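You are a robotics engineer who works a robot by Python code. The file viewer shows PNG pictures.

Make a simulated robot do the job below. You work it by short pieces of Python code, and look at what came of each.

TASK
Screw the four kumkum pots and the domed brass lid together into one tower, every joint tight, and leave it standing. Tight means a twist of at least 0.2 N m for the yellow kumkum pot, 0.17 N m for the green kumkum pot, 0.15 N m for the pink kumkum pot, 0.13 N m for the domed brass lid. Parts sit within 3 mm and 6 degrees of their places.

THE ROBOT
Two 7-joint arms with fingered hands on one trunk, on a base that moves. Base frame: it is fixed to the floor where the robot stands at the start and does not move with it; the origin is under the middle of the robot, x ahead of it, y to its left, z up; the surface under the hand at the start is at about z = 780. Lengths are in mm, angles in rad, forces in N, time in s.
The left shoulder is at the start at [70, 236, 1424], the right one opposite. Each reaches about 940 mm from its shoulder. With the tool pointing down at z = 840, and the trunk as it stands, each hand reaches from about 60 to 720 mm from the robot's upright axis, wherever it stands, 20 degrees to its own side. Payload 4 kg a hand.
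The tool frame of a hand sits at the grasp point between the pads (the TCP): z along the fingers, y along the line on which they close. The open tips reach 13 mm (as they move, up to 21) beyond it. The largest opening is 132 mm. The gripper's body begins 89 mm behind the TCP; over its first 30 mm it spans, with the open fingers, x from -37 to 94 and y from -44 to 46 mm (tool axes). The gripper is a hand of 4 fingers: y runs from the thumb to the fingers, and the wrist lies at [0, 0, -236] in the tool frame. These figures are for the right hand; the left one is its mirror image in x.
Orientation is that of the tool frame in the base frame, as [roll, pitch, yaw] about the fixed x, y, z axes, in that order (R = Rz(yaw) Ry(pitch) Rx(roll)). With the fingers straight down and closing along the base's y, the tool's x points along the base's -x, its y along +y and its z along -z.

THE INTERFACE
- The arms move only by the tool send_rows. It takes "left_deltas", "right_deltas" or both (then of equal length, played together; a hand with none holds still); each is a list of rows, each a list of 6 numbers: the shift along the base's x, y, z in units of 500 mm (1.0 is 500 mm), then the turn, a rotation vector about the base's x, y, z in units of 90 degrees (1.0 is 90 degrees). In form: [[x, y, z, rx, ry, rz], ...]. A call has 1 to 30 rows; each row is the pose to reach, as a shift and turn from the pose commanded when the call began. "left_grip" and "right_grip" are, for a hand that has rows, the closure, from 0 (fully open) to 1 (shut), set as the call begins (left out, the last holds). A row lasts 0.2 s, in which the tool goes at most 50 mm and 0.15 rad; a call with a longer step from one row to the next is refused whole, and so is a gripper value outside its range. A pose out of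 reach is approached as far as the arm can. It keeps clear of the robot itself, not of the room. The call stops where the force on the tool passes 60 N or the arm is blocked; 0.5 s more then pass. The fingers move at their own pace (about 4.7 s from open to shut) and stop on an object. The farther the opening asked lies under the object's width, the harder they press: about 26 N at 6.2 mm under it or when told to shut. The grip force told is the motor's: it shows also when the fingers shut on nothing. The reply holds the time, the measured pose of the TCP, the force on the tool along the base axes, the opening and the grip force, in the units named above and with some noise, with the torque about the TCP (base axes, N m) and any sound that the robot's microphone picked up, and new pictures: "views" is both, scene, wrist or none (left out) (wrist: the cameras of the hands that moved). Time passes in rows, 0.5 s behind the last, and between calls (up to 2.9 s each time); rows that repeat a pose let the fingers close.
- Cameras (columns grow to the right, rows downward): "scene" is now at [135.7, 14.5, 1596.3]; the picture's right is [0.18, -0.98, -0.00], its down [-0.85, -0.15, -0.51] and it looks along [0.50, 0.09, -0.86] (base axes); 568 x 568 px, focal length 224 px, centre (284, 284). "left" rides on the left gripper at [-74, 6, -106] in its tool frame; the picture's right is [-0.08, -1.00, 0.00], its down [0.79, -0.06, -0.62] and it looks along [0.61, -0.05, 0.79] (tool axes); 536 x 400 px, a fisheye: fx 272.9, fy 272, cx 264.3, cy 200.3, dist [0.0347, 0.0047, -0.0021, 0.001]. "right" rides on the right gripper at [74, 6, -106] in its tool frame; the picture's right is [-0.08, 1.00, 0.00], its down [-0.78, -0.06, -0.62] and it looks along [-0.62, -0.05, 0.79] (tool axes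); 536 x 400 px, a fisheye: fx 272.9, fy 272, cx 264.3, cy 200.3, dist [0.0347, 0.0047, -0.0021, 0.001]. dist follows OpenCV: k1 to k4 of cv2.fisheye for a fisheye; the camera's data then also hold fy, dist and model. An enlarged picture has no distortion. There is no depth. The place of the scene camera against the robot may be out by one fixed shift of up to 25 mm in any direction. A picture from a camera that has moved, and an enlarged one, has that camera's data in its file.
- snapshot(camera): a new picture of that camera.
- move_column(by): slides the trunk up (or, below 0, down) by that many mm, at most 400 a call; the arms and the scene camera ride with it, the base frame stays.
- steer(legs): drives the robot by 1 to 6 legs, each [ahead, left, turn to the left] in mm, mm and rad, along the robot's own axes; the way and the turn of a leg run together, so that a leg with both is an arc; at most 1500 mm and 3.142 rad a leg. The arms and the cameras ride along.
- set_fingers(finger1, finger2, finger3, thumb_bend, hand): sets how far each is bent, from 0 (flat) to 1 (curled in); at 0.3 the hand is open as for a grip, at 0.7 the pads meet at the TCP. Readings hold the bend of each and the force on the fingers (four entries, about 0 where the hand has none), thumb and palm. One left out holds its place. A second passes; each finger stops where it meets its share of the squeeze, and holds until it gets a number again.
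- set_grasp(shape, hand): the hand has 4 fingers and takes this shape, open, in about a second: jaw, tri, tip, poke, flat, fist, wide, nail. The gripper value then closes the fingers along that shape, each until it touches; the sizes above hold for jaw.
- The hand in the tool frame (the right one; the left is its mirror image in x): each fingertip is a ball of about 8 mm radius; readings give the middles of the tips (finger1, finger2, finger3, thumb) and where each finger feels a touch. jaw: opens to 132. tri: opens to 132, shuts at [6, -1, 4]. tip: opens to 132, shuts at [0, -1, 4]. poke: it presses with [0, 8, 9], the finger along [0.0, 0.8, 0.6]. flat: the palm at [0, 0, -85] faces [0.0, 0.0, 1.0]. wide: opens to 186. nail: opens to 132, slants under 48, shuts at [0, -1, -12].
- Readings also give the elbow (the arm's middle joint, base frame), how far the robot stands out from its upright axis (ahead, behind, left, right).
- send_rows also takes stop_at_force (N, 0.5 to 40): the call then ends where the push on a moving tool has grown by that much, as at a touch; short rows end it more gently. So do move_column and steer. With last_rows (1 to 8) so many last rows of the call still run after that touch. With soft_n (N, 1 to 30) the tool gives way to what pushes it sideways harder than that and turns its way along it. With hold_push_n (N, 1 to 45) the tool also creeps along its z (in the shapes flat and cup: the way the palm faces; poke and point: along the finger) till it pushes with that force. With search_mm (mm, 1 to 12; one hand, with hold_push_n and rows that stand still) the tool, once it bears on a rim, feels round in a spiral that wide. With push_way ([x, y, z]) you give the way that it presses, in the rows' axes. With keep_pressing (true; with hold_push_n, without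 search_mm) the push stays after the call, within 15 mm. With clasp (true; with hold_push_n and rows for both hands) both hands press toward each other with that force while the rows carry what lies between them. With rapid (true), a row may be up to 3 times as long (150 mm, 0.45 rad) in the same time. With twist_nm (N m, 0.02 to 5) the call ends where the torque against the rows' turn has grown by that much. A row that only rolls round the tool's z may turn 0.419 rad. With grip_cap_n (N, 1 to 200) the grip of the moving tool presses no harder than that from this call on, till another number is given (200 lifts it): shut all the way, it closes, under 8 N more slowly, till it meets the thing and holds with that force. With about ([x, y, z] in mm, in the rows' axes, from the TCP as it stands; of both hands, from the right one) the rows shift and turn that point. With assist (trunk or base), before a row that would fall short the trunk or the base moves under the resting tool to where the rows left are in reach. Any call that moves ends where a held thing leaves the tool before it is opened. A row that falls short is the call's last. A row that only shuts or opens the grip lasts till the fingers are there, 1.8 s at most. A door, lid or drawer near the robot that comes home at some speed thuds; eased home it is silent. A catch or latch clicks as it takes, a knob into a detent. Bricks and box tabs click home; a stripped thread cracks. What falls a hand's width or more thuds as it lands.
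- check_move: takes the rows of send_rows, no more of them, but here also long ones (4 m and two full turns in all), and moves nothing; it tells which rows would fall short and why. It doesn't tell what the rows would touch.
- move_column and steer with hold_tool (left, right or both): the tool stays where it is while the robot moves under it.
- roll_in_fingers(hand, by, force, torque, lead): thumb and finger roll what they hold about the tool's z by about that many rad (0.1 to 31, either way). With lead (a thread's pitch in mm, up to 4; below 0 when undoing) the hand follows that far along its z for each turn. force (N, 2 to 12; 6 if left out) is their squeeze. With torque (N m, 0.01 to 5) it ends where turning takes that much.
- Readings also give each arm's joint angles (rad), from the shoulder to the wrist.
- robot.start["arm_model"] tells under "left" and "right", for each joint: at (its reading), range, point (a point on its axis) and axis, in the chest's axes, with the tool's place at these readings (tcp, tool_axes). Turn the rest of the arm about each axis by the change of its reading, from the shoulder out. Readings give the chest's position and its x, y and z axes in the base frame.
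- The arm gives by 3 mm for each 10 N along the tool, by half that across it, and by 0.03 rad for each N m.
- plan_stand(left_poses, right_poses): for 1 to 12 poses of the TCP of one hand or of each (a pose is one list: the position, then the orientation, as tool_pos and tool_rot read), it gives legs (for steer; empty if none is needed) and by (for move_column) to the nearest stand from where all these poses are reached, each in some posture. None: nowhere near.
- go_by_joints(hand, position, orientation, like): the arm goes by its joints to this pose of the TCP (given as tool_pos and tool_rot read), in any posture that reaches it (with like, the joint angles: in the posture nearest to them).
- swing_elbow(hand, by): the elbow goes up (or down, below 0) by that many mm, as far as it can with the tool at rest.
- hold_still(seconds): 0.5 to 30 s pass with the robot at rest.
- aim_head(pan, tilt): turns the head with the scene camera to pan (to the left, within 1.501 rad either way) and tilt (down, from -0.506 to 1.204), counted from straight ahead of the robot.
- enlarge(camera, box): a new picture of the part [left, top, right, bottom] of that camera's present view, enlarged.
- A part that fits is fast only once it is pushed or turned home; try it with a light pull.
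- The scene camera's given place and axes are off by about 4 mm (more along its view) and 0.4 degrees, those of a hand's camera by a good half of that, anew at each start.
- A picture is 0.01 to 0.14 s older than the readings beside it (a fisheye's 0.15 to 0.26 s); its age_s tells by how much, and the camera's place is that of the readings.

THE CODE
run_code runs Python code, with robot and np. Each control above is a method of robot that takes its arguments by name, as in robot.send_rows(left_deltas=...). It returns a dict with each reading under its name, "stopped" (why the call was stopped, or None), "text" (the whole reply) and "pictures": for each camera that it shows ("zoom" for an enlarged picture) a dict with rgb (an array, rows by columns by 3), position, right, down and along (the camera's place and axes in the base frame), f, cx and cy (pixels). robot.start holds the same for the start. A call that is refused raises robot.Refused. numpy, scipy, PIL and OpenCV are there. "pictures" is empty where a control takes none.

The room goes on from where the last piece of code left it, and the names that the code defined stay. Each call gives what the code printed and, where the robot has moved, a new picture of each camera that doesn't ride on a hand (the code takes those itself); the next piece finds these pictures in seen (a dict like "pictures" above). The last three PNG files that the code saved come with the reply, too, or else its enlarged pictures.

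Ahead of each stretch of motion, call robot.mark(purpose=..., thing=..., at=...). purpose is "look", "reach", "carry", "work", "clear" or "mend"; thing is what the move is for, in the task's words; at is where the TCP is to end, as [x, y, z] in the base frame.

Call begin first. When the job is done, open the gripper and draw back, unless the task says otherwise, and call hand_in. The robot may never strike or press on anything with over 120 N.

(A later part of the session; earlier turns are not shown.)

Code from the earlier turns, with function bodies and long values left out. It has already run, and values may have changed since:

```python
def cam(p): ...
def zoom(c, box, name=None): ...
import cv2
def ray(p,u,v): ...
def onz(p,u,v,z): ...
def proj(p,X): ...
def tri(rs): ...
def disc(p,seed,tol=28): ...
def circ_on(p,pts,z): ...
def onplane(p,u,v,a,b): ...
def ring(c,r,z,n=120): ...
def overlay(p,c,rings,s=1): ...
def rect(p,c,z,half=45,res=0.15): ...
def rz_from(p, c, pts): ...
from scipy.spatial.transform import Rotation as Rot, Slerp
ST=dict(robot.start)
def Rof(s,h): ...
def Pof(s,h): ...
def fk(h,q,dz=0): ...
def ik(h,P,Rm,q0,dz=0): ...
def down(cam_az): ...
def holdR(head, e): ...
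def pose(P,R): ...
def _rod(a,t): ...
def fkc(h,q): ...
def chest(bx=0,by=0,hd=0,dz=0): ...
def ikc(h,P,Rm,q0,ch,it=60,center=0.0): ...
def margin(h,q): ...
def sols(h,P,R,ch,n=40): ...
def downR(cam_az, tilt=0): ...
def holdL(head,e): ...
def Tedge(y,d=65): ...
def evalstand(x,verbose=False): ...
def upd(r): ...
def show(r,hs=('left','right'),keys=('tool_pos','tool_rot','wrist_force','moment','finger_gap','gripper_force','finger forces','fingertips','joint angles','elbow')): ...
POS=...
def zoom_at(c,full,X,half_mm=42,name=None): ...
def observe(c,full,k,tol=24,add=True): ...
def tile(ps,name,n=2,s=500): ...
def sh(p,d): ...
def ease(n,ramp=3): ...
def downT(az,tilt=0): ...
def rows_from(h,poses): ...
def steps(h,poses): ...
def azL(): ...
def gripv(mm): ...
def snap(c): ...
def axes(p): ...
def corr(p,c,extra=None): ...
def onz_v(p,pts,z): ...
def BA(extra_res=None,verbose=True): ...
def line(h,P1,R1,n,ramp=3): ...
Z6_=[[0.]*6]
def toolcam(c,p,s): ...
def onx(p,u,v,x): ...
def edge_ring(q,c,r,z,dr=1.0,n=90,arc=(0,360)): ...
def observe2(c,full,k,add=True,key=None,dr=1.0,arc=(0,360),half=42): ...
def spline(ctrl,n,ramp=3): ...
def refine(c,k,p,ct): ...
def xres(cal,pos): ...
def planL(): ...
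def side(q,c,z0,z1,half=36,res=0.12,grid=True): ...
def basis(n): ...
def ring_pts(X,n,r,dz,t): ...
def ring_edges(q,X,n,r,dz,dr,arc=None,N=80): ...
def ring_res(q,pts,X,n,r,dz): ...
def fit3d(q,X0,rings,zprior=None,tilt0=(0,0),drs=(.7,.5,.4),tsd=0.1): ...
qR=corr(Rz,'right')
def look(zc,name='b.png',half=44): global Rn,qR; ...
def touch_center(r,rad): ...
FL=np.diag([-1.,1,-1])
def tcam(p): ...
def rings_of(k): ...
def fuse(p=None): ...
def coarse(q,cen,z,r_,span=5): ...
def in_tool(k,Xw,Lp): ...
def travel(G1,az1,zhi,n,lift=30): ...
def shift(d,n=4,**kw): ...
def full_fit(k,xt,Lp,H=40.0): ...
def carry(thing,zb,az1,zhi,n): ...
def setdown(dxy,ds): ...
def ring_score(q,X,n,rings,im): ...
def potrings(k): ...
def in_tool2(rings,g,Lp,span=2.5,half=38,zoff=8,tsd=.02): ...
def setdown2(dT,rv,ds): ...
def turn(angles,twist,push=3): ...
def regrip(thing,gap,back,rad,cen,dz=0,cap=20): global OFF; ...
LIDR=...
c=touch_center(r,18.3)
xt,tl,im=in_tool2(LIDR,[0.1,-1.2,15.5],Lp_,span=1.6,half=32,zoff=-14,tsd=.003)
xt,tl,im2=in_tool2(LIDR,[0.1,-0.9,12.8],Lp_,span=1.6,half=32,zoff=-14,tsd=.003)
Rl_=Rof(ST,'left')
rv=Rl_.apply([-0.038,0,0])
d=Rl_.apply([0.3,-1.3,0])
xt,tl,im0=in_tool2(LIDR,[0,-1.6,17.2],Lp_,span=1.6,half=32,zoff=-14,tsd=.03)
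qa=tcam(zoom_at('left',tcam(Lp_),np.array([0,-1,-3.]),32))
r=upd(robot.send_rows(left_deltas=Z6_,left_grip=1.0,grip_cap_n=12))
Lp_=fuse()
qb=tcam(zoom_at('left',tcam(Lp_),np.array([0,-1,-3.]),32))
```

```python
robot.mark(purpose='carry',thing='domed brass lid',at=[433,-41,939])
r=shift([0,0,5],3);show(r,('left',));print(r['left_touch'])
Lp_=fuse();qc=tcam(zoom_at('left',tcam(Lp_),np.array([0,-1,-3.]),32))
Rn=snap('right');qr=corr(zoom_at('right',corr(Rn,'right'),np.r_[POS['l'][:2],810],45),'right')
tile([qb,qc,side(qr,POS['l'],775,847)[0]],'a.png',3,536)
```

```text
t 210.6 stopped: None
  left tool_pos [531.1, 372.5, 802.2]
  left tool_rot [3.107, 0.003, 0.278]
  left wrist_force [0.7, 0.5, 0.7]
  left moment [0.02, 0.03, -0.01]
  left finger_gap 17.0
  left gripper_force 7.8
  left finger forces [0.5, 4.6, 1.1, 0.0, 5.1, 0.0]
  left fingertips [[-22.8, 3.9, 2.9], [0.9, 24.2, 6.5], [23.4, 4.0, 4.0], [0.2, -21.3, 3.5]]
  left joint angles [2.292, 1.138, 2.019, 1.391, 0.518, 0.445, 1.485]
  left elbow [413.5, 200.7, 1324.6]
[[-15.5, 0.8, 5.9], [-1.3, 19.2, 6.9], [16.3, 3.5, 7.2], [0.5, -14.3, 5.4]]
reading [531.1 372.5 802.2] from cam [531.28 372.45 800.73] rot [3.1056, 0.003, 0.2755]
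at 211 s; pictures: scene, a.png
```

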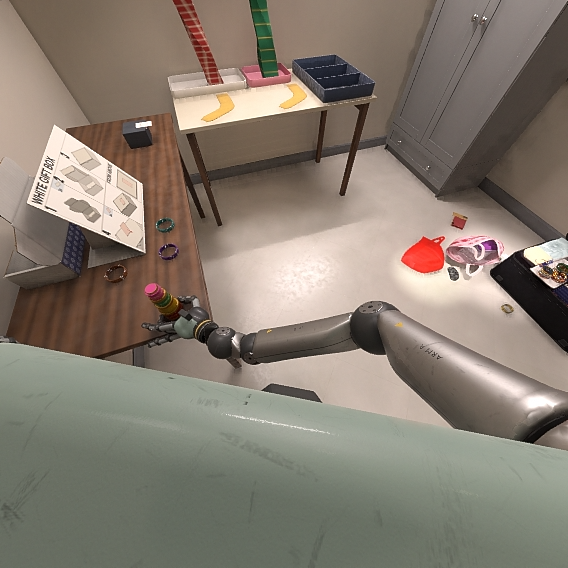

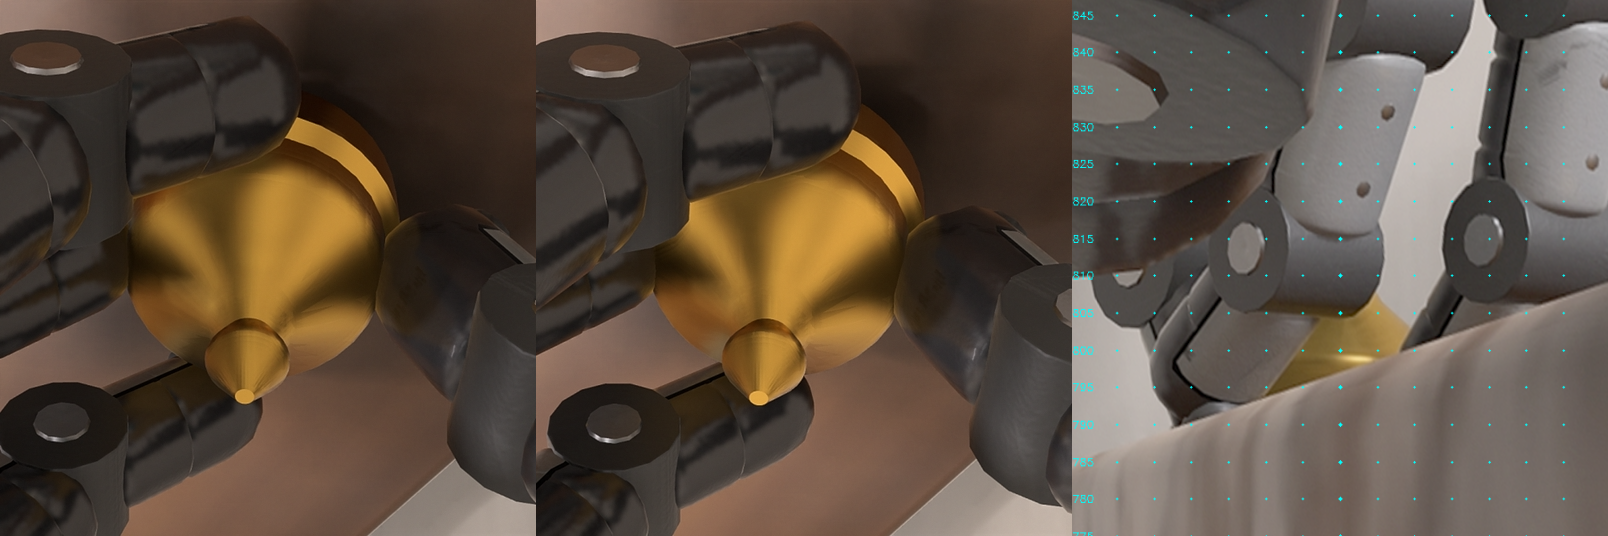

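```python
Lp_=snap('left');qd=tcam(zoom_at('left',tcam(Lp_),np.array([0,-1,-3.]),32))
def tip_px(q,guess):
    u,v=map(int,guess);im=q['rgb'].astype(np.float32);T_=qa['rgb'][400-14:400+15,260-14:260+15].astype(np.float32)
    m=cv2.matchTemplate(im[v-45:v+46,u-45:u+46],T_,cv2.TM_CCOEFF_NORMED);_,mx,_,loc=cv2.minMaxLoc(m);return np.array([u-45+loc[0]+14,v-45+loc[1]+14]),mx
print([tip_px(q,g) for q,g in((qa,(260,400)),(qb,(245,396)),(qc,(222,398)),(qd,(222,398)))])
LR=[(18.45,0,(-55,55)),(18.45,8,(-110,110)),(16.45,10,(-90,90))]
xa,ia=fit3d(qa,np.array([-.2,-.73,-17.9]),LR,tilt0=np.radians([-.5,1.6]),drs=(.5,.4,.4),tsd=.01)
o,dr_=ray(qa,260,400);n_=basis([xa[3],xa[4],1])[2];X,err=tri([(o,dr_),(xa[:3],n_)]);HT=(X-xa[:3])@n_;print('tip height',HT,err)
def lid_pose(q,x0,tp):
    rings=[(18.45,0,(-55,-12)),(18.45,8,(-65,-10)),(16.45,10,(-65,-8))];im=cv2.GaussianBlur(q['rgb'],(0,0),1.0).astype(np.float32)
    o,dr_=ray(q,*tp);best=None
    for dx in np.arange(-2.4,2.5,.15):
        for dy in np.arange(-3,3.1,.15):
            X=x0+[dx,dy,0];Tp=o+dr_*(X[2]+HT-o[2])/dr_[2];n=(Tp-X)/HT;s=ring_score(q,X,n,rings,im)
            if best is None or s>best[0]: best=(s,X,n)
    s,X,n=best;print('lid',round(float(s),1),X,np.degrees(n[:2]));im=(255*(q['rgb']/255.)**.7).astype(np.uint8)
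    for r_,dz in ((18.45,0),(18.45,8),(16.45,10),(15.7,16),(4.7,31.8)):
        for a in proj(q,ring_pts(X,n,r_,dz,np.linspace(0,6.28,50))[:,0]): cv2.circle(im,tuple(a.round().astype(int).tolist()),1,(0,255,255),-1)
    return X,n,im
res_=[lid_pose(q,np.array([0,1.,xa[2]]),tip_px(q,g)[0]) for q,g in((qb,(245,396)),(qc,(222,398)),(qd,(222,398)))]
tile([qc,qd,res_[1][2],res_[2][2]],'a.png',2,536)
```

```text
[(array([260, 400]), 1.0), (array([245, 396]), 0.847173273563385), (array([223, 398]), 0.8189979195594788), (array([223, 398]), 0.8194167613983154)]
X [ -0.35  -0.78 -18.04] tilt deg [0.18 1.59] res [array([-0.01, -0.01,  0.02]), array([-0.01, -0.  ,  0.02]), array([-0.04, -0.01,  0.02])]
tip height 38.02400333630394 [0.027431687939625513, 0.02743168793962575]
lid 27.9 [ -0.3    0.7  -18.04] [0.77 1.7 ]
lid 23.1 [  0.15   1.9  -18.04] [-0.58  3.34]
lid 23.6 [  0.15   1.9  -18.04] [-0.58  3.34]
at 211 s; pictures: a.png
```

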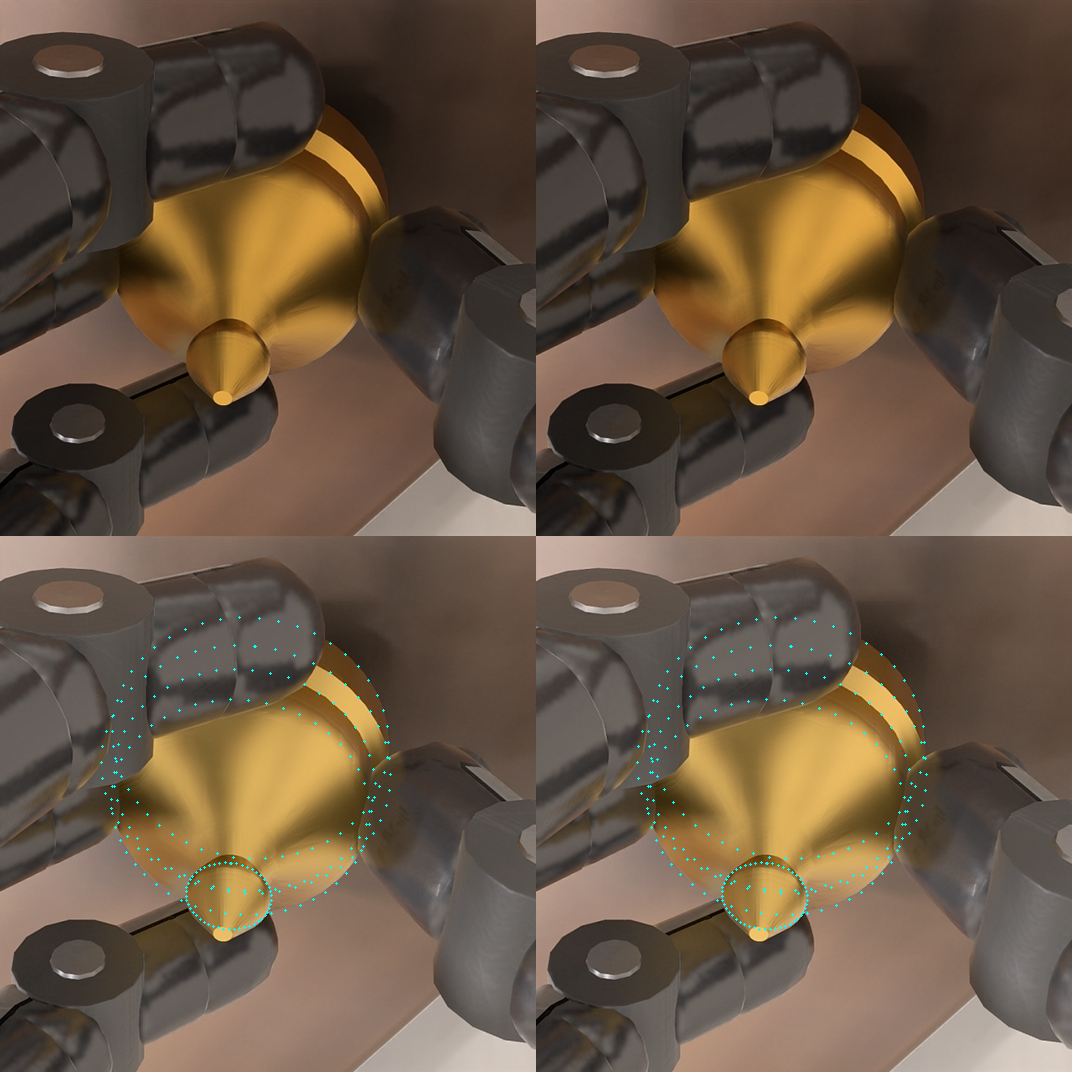

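```python
XL,nL,_=res_[2];OFF=FL@XL;nt=FL@basis(nL)[2]
def level_R(az,nt):
    R=downT(az);nw=R.apply(nt);return Rot.from_rotvec(np.cross(nw,[0,0,1.]))*R
TC0=np.array([433.3,-41.2]);R1=level_R(222,nt);P0=Pof(ST,'left');P1=np.r_[TC0,928.5]-R1.apply(OFF)
d=np.r_[(P1-P0)[:2],0];u=d/np.linalg.norm(d);n=24
pl=spline([P0,P0+[0,0,18],np.r_[(P0+25*u)[:2],835],np.r_[(P0+.35*d)[:2],855],np.r_[(P0+.68*d)[:2],965],np.r_[(P1-12*u)[:2],972],P1+[0,0,14],P1],n,5)
sl=Slerp([0,1],Rot.concatenate([Rof(ST,'left'),R1]))
poses=[(p,sl(min(1,s))) for p,s in zip(pl,ease(n,5))];print(steps('left',poses));cl=[(round(np.linalg.norm(p[:2]-TC0)),round(p[2]-18)) for p in pl];print(cl)
assert all(z_>925 for d_,z_ in cl if d_<85)
rows=rows_from('left',poses);c=robot.check_move(left_deltas=rows);print(c['text'])
if c['text'].startswith('every row'):
    robot.mark(purpose='carry',thing='domed brass lid',at=(P1-[0,0,8]).tolist())
    r=upd(robot.send_rows(left_deltas=rows));show(r,('left',));print(P1,r['left_touch'])
    Lp_=fuse();qd=tcam(zoom_at('left',tcam(Lp_),np.array([0,-1,-3.]),32));tp=tip_px(qd,(222,398));print(tp)
    XL,nL,im=lid_pose(qd,np.array([0,1.,xa[2]]),tp[0]);print('bottom',Pof(ST,'left')+Rof(ST,'left').apply(FL@XL))
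    qe=tcam(zoom_at('left',tcam(Lp_),np.array([0,-1,-25.]),45))
    tile([im,qe],'a.png',2,650);look(915,half=48)
```

```text
(np.float64(24.113807457291074), 0.022881400734561182)
[(425, 788), (422, 797), (411, 807), (393, 814), (370, 820), (347, 826), (323, 833), (301, 840), (278, 850), (257, 861), (236, 873), (216, 886), (195, 899), (175, 912), (154, 923), (132, 933), (109, 941), (86, 947), (62, 950), (38, 950), (19, 948), (6, 942), (3, 933), (3, 928)]
every row is in reach
left fingertips at the last pose, as now bent (base frame): [[416.0, -58.0, 945.0], [447.0, -58.0, 943.0], [450.0, -28.0, 944.0], [417.0, -24.0, 943.0]]
t 215.9 stopped: None
  left tool_pos [431.0, -40.6, 947.8]
  left tool_rot [3.079, -0.01, 0.734]
  left wrist_force [0.3, -0.6, -0.2]
  left moment [-0.01, -0.01, 0.01]
  left finger_gap 15.9
  left gripper_force 8.1
  left finger forces [1.4, 5.2, 1.0, 0.1, 5.6, 0.0]
  left fingertips [[-22.5, 1.0, 3.0], [-0.2, 23.8, 4.9], [22.6, 4.7, 4.8], [0.2, -21.3, 3.5]]
  left joint angles [2.375, -0.087, 2.356, 2.395, 0.595, 0.101, 2.599]
  left elbow [295.8, -153.4, 1488.5]
[431.31 -39.03 946.4 ] [[-17.8, 0.8, 8.9], [-1.1, 18.5, 5.6], [16.7, 3.9, 6.6], [1.2, -14.4, 5.0]]
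reading [431.  -40.6 947.8] from cam [431.93 -39.77 946.92] rot [3.0812, -0.0109, 0.7332]
(array([228, 401]), 0.8236866593360901)
lid 12.4 [ -0.3    1.15 -18.04] [-0.47  3.64]
bottom [433.49 -41.39 929.28]
at 216 s; pictures: scene, a.png, b.png
```

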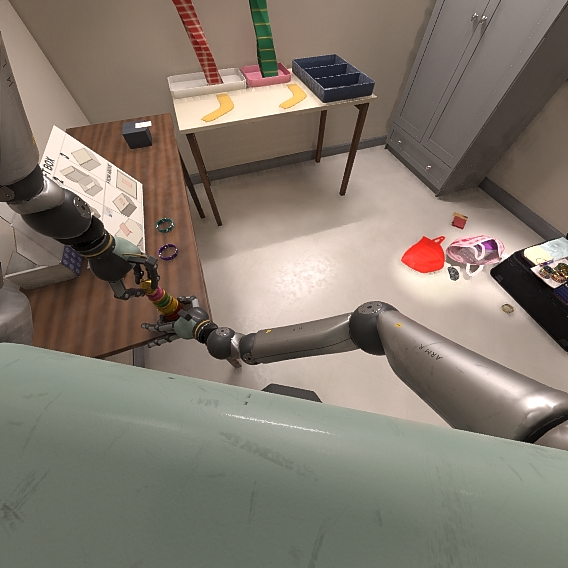

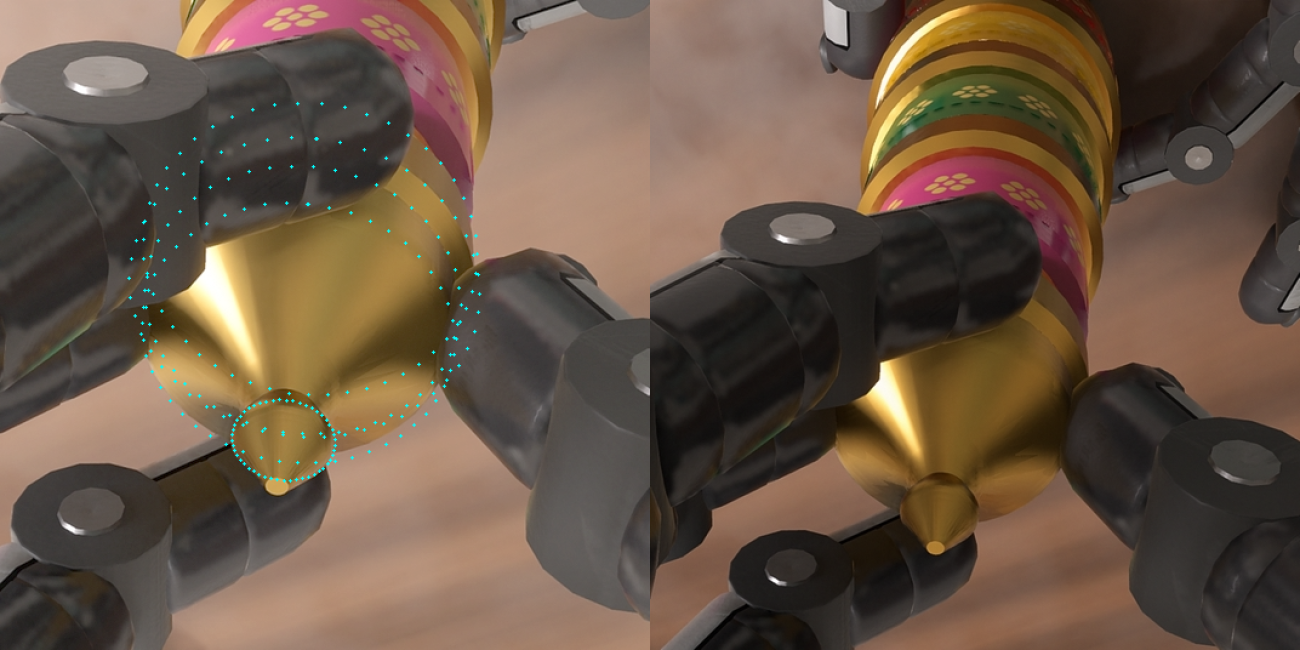

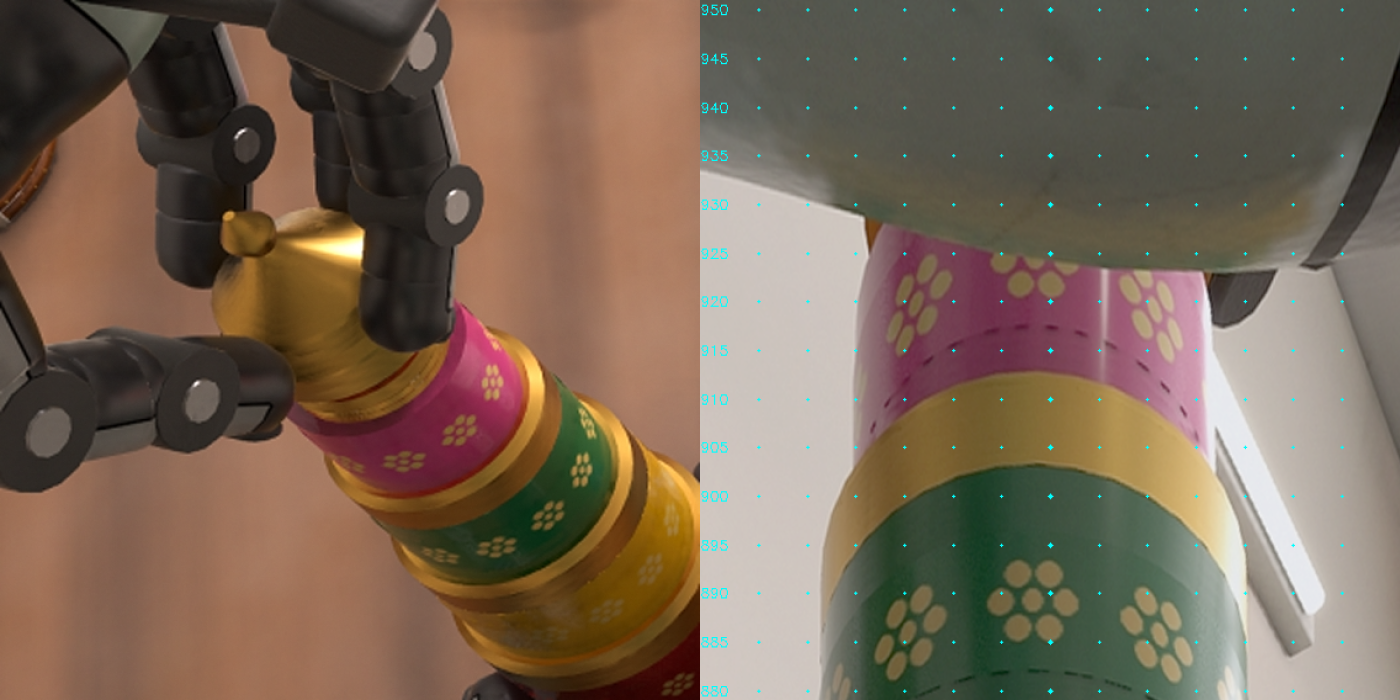

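```python
Rl_=Rof(ST,'left');g=FL@Rl_.inv().apply(np.r_[TC0,922.]-Pof(ST,'left'));nv=FL@Rl_.inv().apply([0,0,1.]);print(g,np.degrees(nv[:2]))
TR=[(21.85,-32,(-75,45)),(21.85,-40,(-55,50)),(25.4,-65.8,(-65,65)),(25.4,-73.8,(-50,50)),(28.9,-99.6,(-60,60))]
imf=cv2.GaussianBlur(qe['rgb'],(0,0),1.0).astype(np.float32)
best=max(((ring_score(qe,g+[dx,dy,0],nv+[a,0,0],TR,imf),dx,dy,a) for dx in np.arange(-3,3.1,.25) for dy in np.arange(-3,3.1,.25) for a in(-.02,-.01,0,.01)));print(best)
xT,imT=fit3d(qe,g+[best[1],best[2],0],TR,tilt0=nv[:2]+[best[3],0],zprior=(g[2],.7),drs=(.5,.4,.4),tsd=.005)
rel=Rl_.apply(FL@(xT[:3]-XL));print('neck minus lid',rel,' with earlier lid pose',Rl_.apply(FL@(xT[:3]-np.array([-.2,1.45,-18.04]))), 'e',side(qR,TC0,900,910)[1])
tile([imT],'a.png',1,700)
```

```text
[ -0.21   0.44 -25.29] [-0.61  3.5 ]
(np.float32(30.327284), np.float64(-0.5), np.float64(0.5), 0)
X [ -0.69   0.67 -25.44] tilt deg [-0.55  3.34] res [array([-0.04, -0.01,  0.02]), array([-0.01,  0.02,  0.08]), array([-0.04, -0.01,  0.02]), array([-0.04, -0.01,  0.02]), array([-0.02,  0.02,  0.05])]
neck minus lid [ 0.33  0.34 -7.4 ]  with earlier lid pose [ 0.2   0.63 -7.43] e [ 0.33 -0.94]
at 216 s; pictures: a.png
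```

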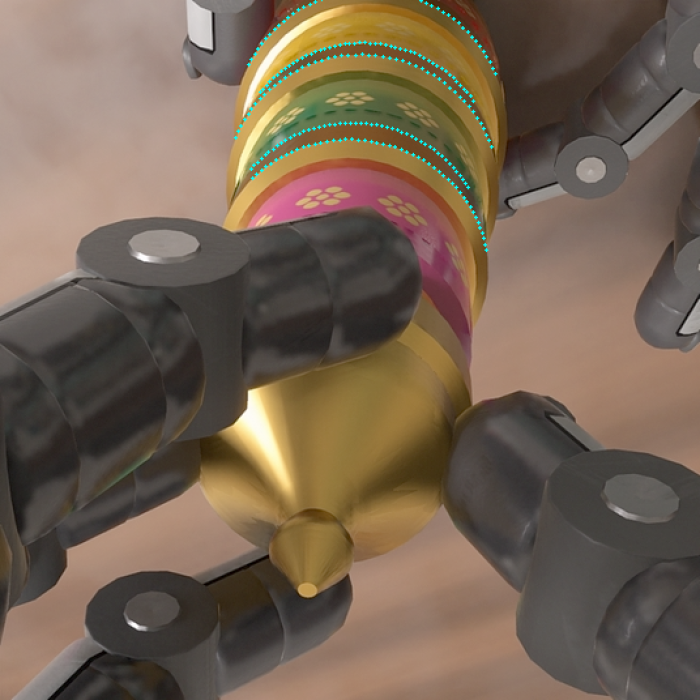

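```python
OFF=np.array([0.25,1.4,18.0])
r=setdown2([0.1,0.7],np.zeros(3),(3,5.5,7.5,9,10.3,11.6,13))
Lp_=snap('left');qd=tcam(zoom_at('left',tcam(Lp_),np.array([0,-1,-3.]),32));tp=tip_px(qd,(226,400));print(tp,r['left_touch'])
XL,nL,im=lid_pose(qd,np.array([0,1.,xa[2]]),tp[0]);tile([im,qd],'a.png',2,600);look(915,half=48)
```

```text
t 217.5 stopped: stopped in row 6 (left hand): the force on the tool changed by as much as was asked; the commanded pose now lies on the row's line, as far along as the tool got
  left tool_pos [431.1, -38.9, 939.8]
  left tool_rot [3.082, -0.012, 0.734]
  left wrist_force [0.1, 0.9, 1.8]
  left moment [0.06, -0.01, 0.0]
  left finger forces [0.5, 5.9, 1.9, 0.0, 7.6, 0.1]
reading [431.1 -38.9 939.8] from cam [431.13 -38.66 938.62] rot [3.0821, -0.0119, 0.7331]
bottom [433.12 -40.26 921.13]
(array([229, 396]), 0.8113546371459961) [[-17.2, 0.6, 8.3], [-0.9, 18.8, 6.0], [18.5, 2.8, 8.3], [0.6, -14.1, 6.2]]
lid 13.3 [ -0.15   1.3  -18.04] [0.36 3.31]
at 217 s; pictures: scene, a.png, b.png
```

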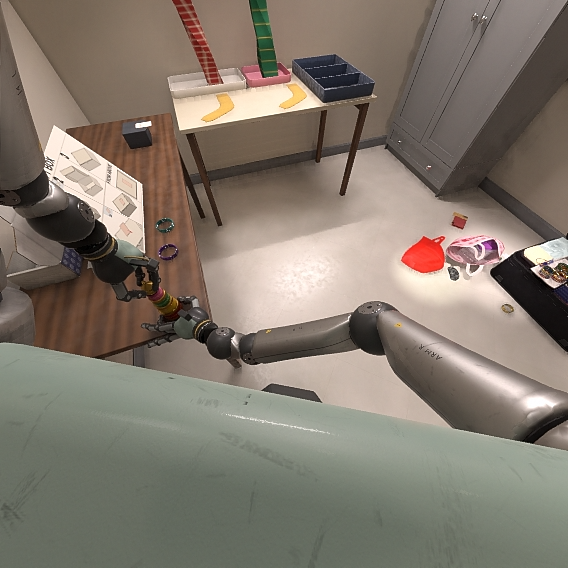

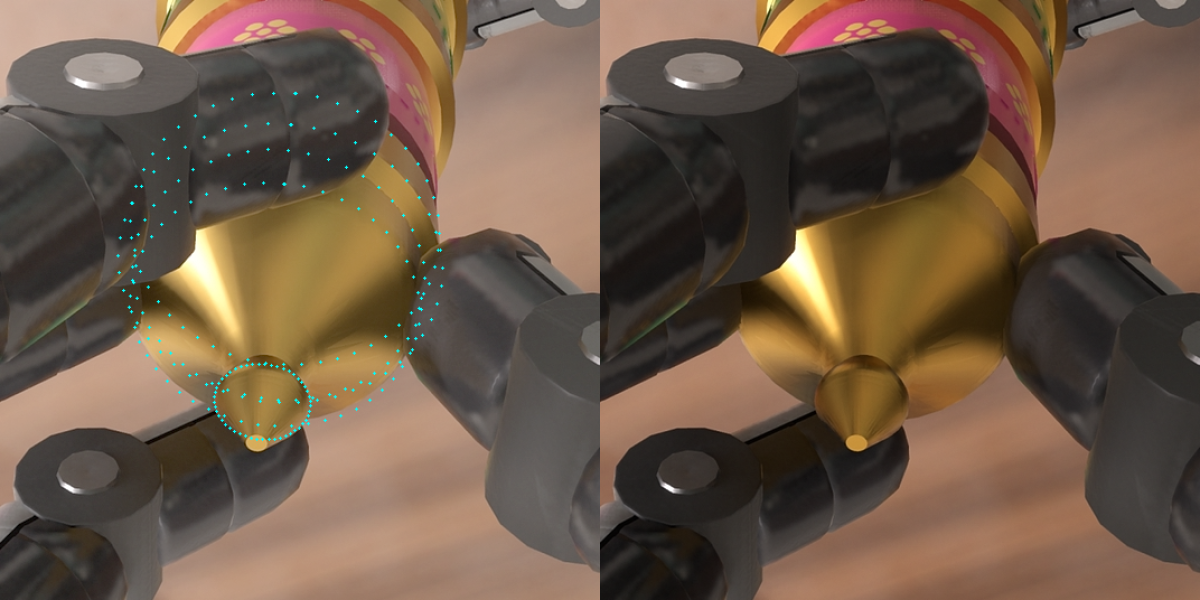

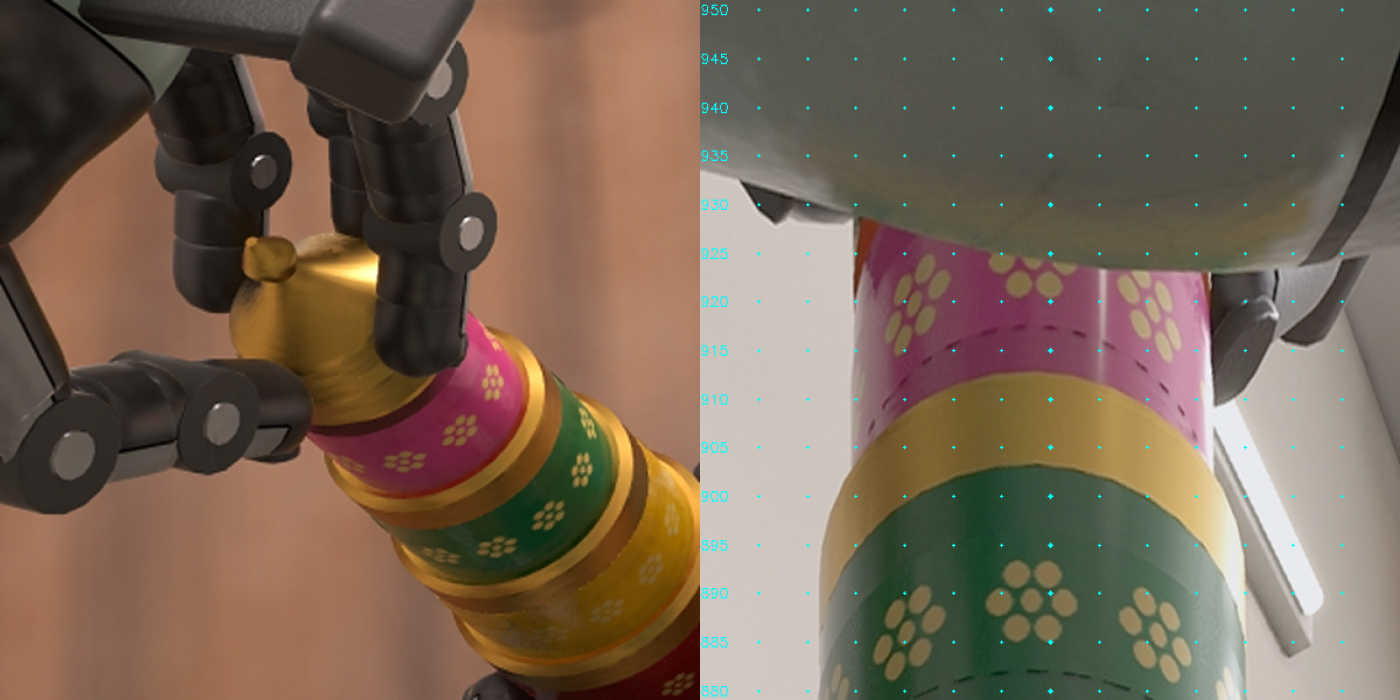

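```python
ang=5.4*ease(30,2)
c=robot.check_move(left_deltas=[[0,0,0,0,0,-float(a)/(np.pi/2)] for a in ang]);print(c['text'])
if c['text'].startswith('every row'):
    robot.mark(purpose='work',thing='domed brass lid',at=(Pof(ST,'left')-[0,0,2]).tolist())
    try: r=turn(ang,0.15,push=3)
    except robot.Refused as ex:
        print(ex);r=turn(4.4*ease(30,1),0.15,push=3)
        if not r['stopped']: r=turn(1.0*ease(7,1),0.13,push=3)
    Lp_=snap('left');qd=tcam(zoom_at('left',tcam(Lp_),np.array([0,-1,-3.]),32));tp=tip_px(qd,(226,400));print(tp,r['left_touch'])
    XL,nL,im=lid_pose(qd,np.array([0,1.,xa[2]]),tp[0]);tile([im,qd],'a.png',2,600);look(915,half=48)
```

```text
every row is in reach
left fingertips at the last pose, as now bent (base frame): [[432.0, -62.0, 936.0], [455.0, -38.0, 936.0], [435.0, -16.0, 935.0], [410.0, -40.0, 935.0]]
t 223.9 stopped: None
  left tool_pos [430.2, -40.0, 938.8]
  left tool_rot [3.082, -0.014, 1.615]
  left wrist_force [-0.7, 0.2, 2.9]
  left moment [0.03, 0.05, 0.04]
  left finger forces [0.1, 6.9, 2.7, 0.1, 9.4, 0.0]
  left fingertips [[-23.1, -0.9, 3.0], [-0.2, 23.8, 4.9], [22.9, 4.5, 5.3], [-0.6, -20.2, 2.4]]
  left joint angles [1.96, -0.393, 1.986, 2.368, 1.098, 0.021, -2.672]
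t 223.9 stopped: None
  right tool_pos [429.2, -41.6, 803.2]
  right wrist_force [0.6, 0.0, 0.6]
  right moment [0.01, 0.04, -0.03]
  right finger forces [0.0, 20.7, 0.0, 0.0, 21.1, 0.0]
turned deg 309.48824269010845 dz -0.21506715474231441 {'t': 223.9, "left joints allow a turn about the tool's z of": [0.349, -5.76]}
(array([224, 394]), 0.6670216917991638) [None, [-0.7, 18.9, 5.9], [18.1, 3.1, 9.4], [1.3, -14.5, 5.8]]
lid 13.6 [  0.15   1.9  -18.04] [0.26 3.22]
at 224 s; pictures: scene, a.png, b.png
```

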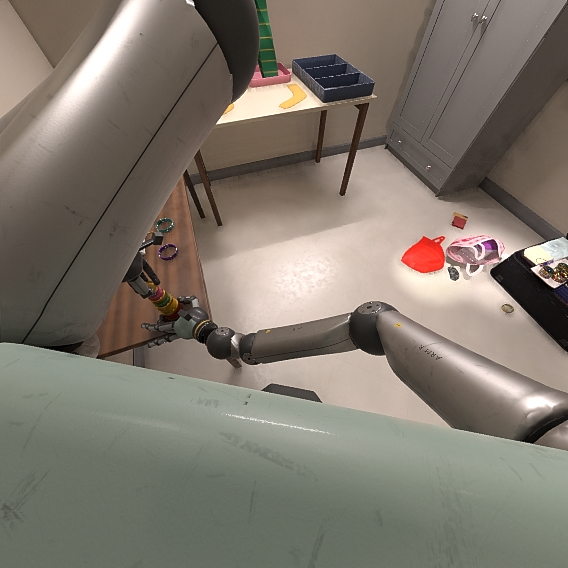

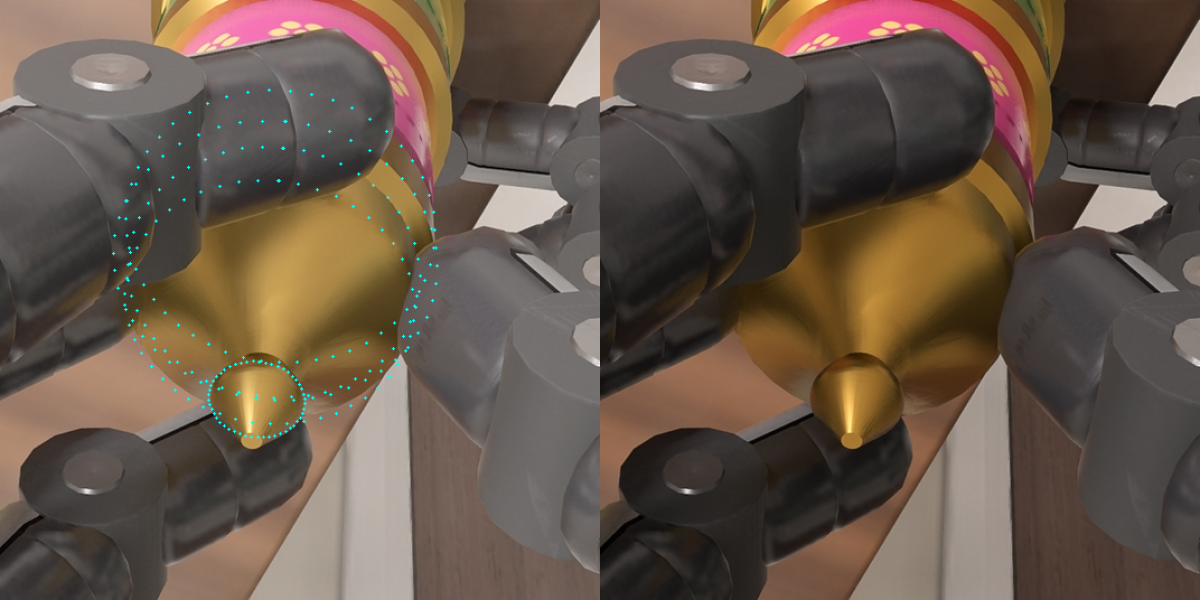

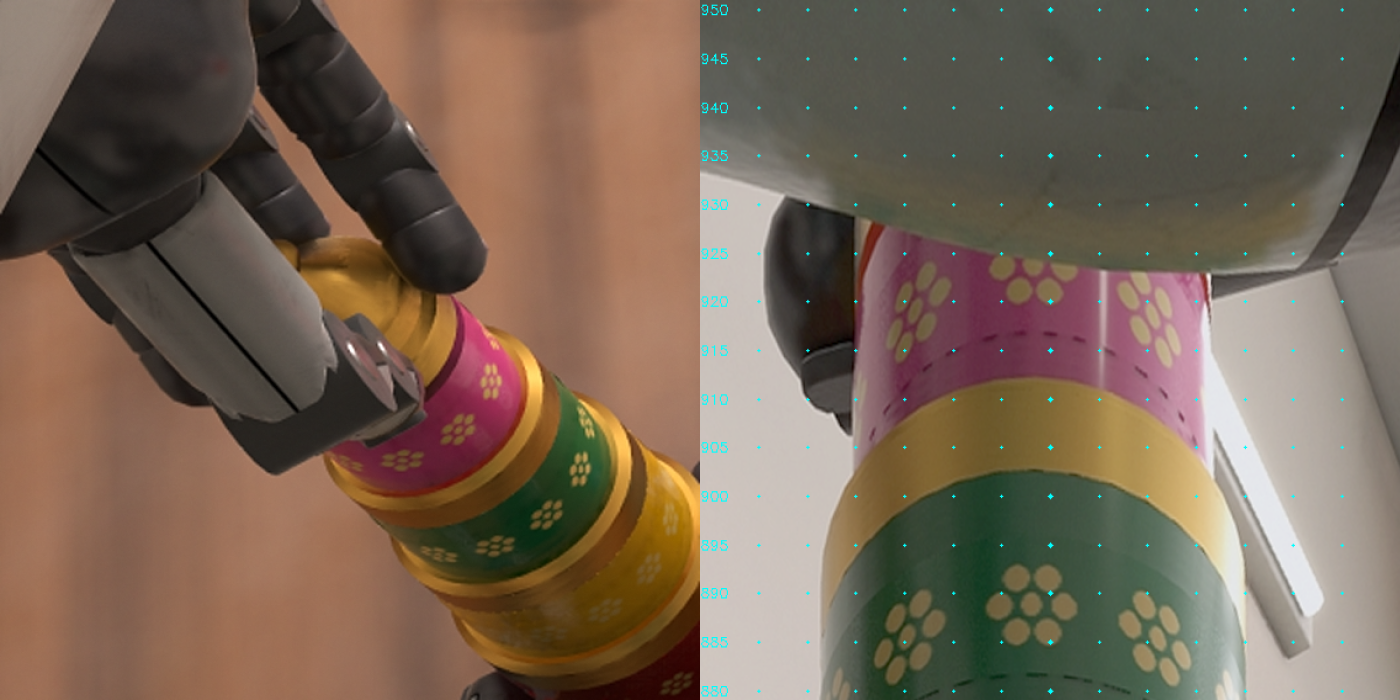

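```python
def regrip(thing,gap,back,rad,cen,dz=0,cap=20,roll=0.0):
    global OFF
    RR=lambda az:downT(az)*Rot.from_euler('x',roll)
    fuse();R0_=Rof(ST,'left');a0=azL();R1=RR(a0+np.degrees(back))
    d=R0_.apply([cen[0],cen[1],4.6])-R1.apply([0,-0.6,4.6]);d[2]=dz;P1=Pof(ST,'left')+d
    n=int(np.ceil((back-.13)/0.41))+1;ang=np.r_[0.13,0.13+(back-.13)*ease(n,2)]
    rows=rows_from('left',[(P1,RR(a0+np.degrees(a))) for a in ang])
    robot.mark(purpose='work',thing=thing,at=P1.tolist())
    r=upd(robot.send_rows(left_deltas=Z6_,left_grip=gripv(gap)));show(r,('left',),('fingertips','finger forces'))
    r=upd(robot.send_rows(left_deltas=rows));show(r,('left',),('tool_pos','tool_rot','finger forces','joint angles'))
    return r
def lid_state(g):
    Lp=snap('left');Rl_=Rof(ST,'left');nv=FL@Rl_.inv().apply([0,0,1.]);g=FL@np.array(g,float)
    q=tcam(zoom_at('left',tcam(Lp),g-[0,0,2],42));imf=cv2.GaussianBlur(q['rgb'],(0,0),1.0).astype(np.float32);v=g-q['position'];v/=-v[2]
    LR2=LR[1:]+[(1.0,HT,None),(4.7,31.8,(60,300))]
    b=max(((ring_score(q,g+[dx,dy,0]+v*dz,nv,LR2,imf),dx,dy,dz) for dx in np.arange(-2.4,2.5,.3) for dy in np.arange(-2.4,2.5,.3) for dz in(-2,-1,0,1,2)))
    x,im=fit3d(q,g+[b[1],b[2],0]+v*b[3],LR2,tilt0=nv[:2],drs=(.45,.4),tsd=.001);n_=basis([x[3],x[4],1])[2]
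    PR=[(21.85,-25.5,(-60,60)),(21.85,-33.5,(-45,45))]
    gs=np.arange(-1.5,6,.1);sc=[ring_score(q,x[:3]-n_*a,n_,PR,imf) for a in gs];print('gap',gs[int(np.argmax(sc))])
    return FL@x[:3],im,q
r=regrip('domed brass lid',47,5.5,18.45,[0.0,2.5],dz=-7.0,roll=-0.03)
xt,im,q=lid_state([0,-0.9,10.8]);print(xt);tile([im,q],'a.png',2,650);look(915,half=48)
```

```text
reading [430.2 -40.  938.8] from cam [430.54 -41.12 938.71] rot [3.0819, -0.0106, 1.6163]
t 226.0 stopped: None
  left fingertips [[-23.0, 31.1, 5.5], [-0.3, 33.7, 4.9], [22.7, 31.2, 4.3], [-0.8, -33.6, 4.6]]
  left finger forces [0.1, 0.1, 0.0, 0.0, 0.0, 0.0]
t 229.7 stopped: None
  left tool_pos [434.9, -41.5, 930.5]
  left tool_rot [3.111, 0.003, 0.834]
  left finger forces [0.0, 0.0, 0.0, 0.0, 0.0, 0.0]
  left joint angles [2.257, -0.131, 2.313, 2.344, 0.698, 0.098, 2.747]
X [  0.03  -0.1  -11.02] tilt deg [0.42 1.43] res [array([-0.03, -0.01,  0.02]), array([-0.04, -0.01,  0.04]), array([-0.01,  0.02,  0.02]), array([-0.06,  0.02,  0.11])]
gap 4.500000000000005
[-0.03 -0.1  11.02]
at 230 s; pictures: scene, a.png, b.png
```

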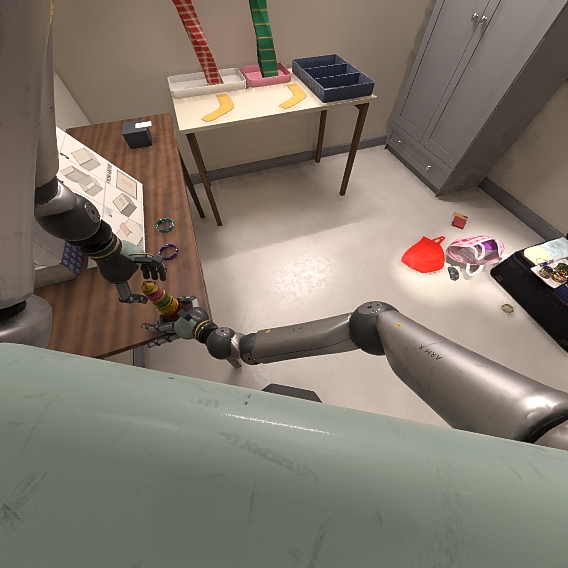

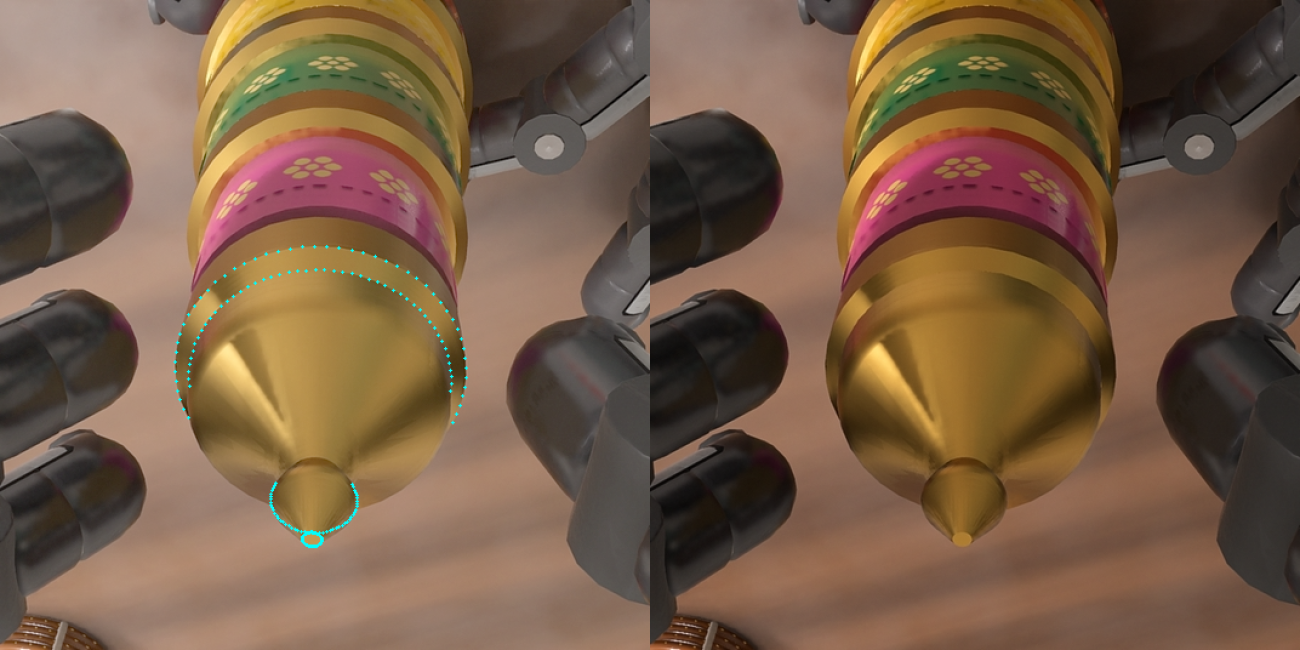

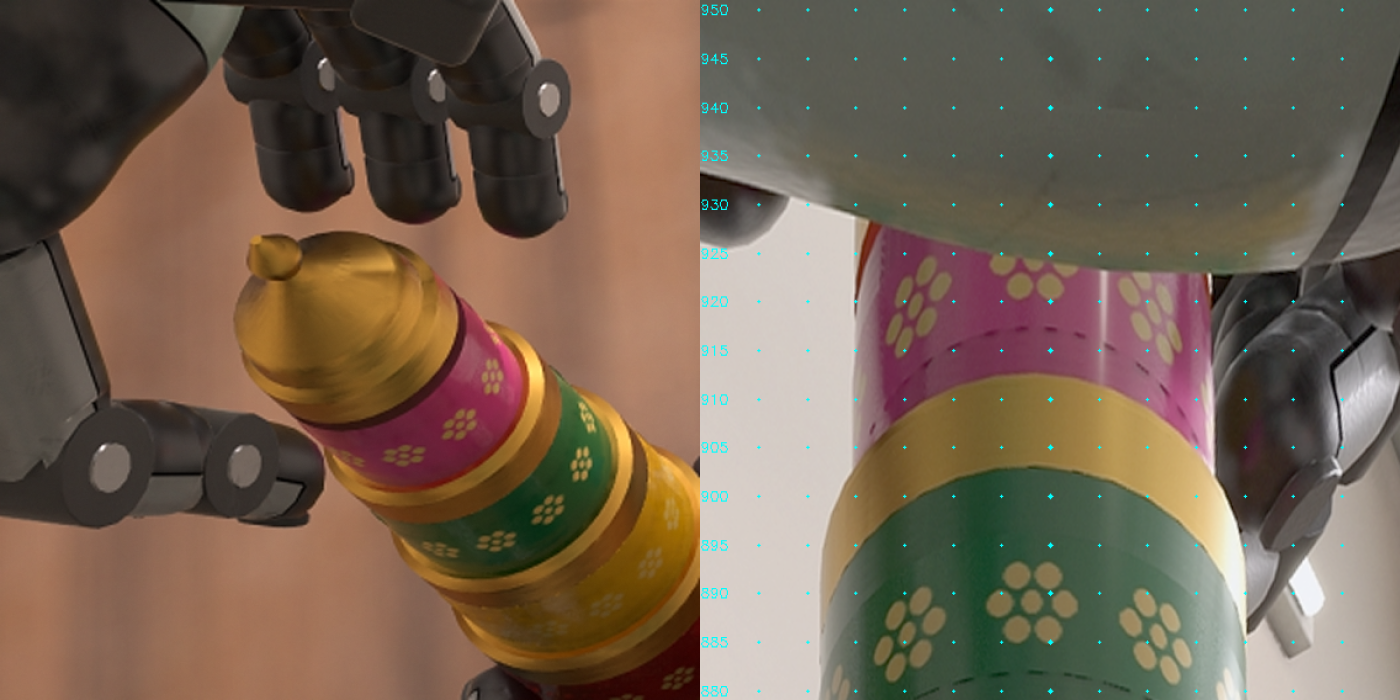

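```python
r=upd(robot.send_rows(left_deltas=Z6_,left_grip=1.0,grip_cap_n=18));show(r,('left',),('wrist_force','moment','fingertips','finger forces'))
c=touch_center(r,18.4);OFF=np.r_[(c+xt[:2])/2,4.6];fuse()
if all(t is None or t[2]<10 for t in r['left_touch']):
    robot.mark(purpose='work',thing='domed brass lid',at=(Pof(ST,'left')-[0,0,2]).tolist())
    r=turn(5.6*ease(24,2),0.15);print(r['left_touch'])
Lp_=snap('left');qd=tcam(zoom_at('left',tcam(Lp_),np.array([0,-1,-8.]),40));tile([qd],'a.png',1,600);look(915,half=48)
```

```text
t 232.2 stopped: None
  left wrist_force [0.3, 0.7, -0.4]
  left moment [-0.04, 0.0, -0.01]
  left fingertips [[-23.1, 4.9, 4.0], [-0.1, 23.6, 5.1], [22.7, 5.6, 5.6], [-0.1, -24.6, 2.7]]
  left finger forces [5.9, 7.3, 6.6, 0.0, 16.1, 0.0]
touch [[-17.8, 3.8, 3.2], [-0.6, 17.8, 4.7], [17.6, 5.2, 4.0], [0.1, -18.2, 4.2]] centre [ 0.09 -0.21] res [-0.06 -0.38 -0.08 -0.41  0.  ]
reading [434.2 -42.1 930.2] from cam [432.88 -40.52 929.58] rot [3.1123, 0.0038, 0.8334]
t 237.4 stopped: None
  left tool_pos [433.9, -41.3, 926.9]
  left tool_rot [3.114, 0.002, 1.511]
  left wrist_force [-0.9, 0.0, 2.7]
  left moment [0.04, -0.02, 0.0]
  left finger forces [5.2, 9.0, 6.5, 0.0, 16.8, 0.0]
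  left fingertips [[-22.6, 5.6, 4.6], [-0.1, 23.6, 5.1], [22.7, 5.6, 5.6], [-0.1, -24.6, 2.7]]
  left joint angles [1.859, -0.374, 1.92, 2.321, 1.204, 0.007, -2.766]
t 237.4 stopped: None
  right tool_pos [429.2, -41.6, 803.2]
  right wrist_force [0.1, -0.7, 0.4]
  right moment [-0.03, 0.02, -0.01]
  right finger forces [0.0, 20.7, 0.0, 0.0, 21.3, 0.1]
turned deg 321.1107460734055 dz -2.8892534941562644 {'t': 237.4, "left joints allow a turn about the tool's z of": [0.175, -5.76]}
[[-16.7, 3.9, 3.0], [-0.9, 17.6, 3.9], [17.9, 3.0, 4.3], [0.2, -17.9, 2.0]]
at 237 s; pictures: scene, a.png, b.png
```

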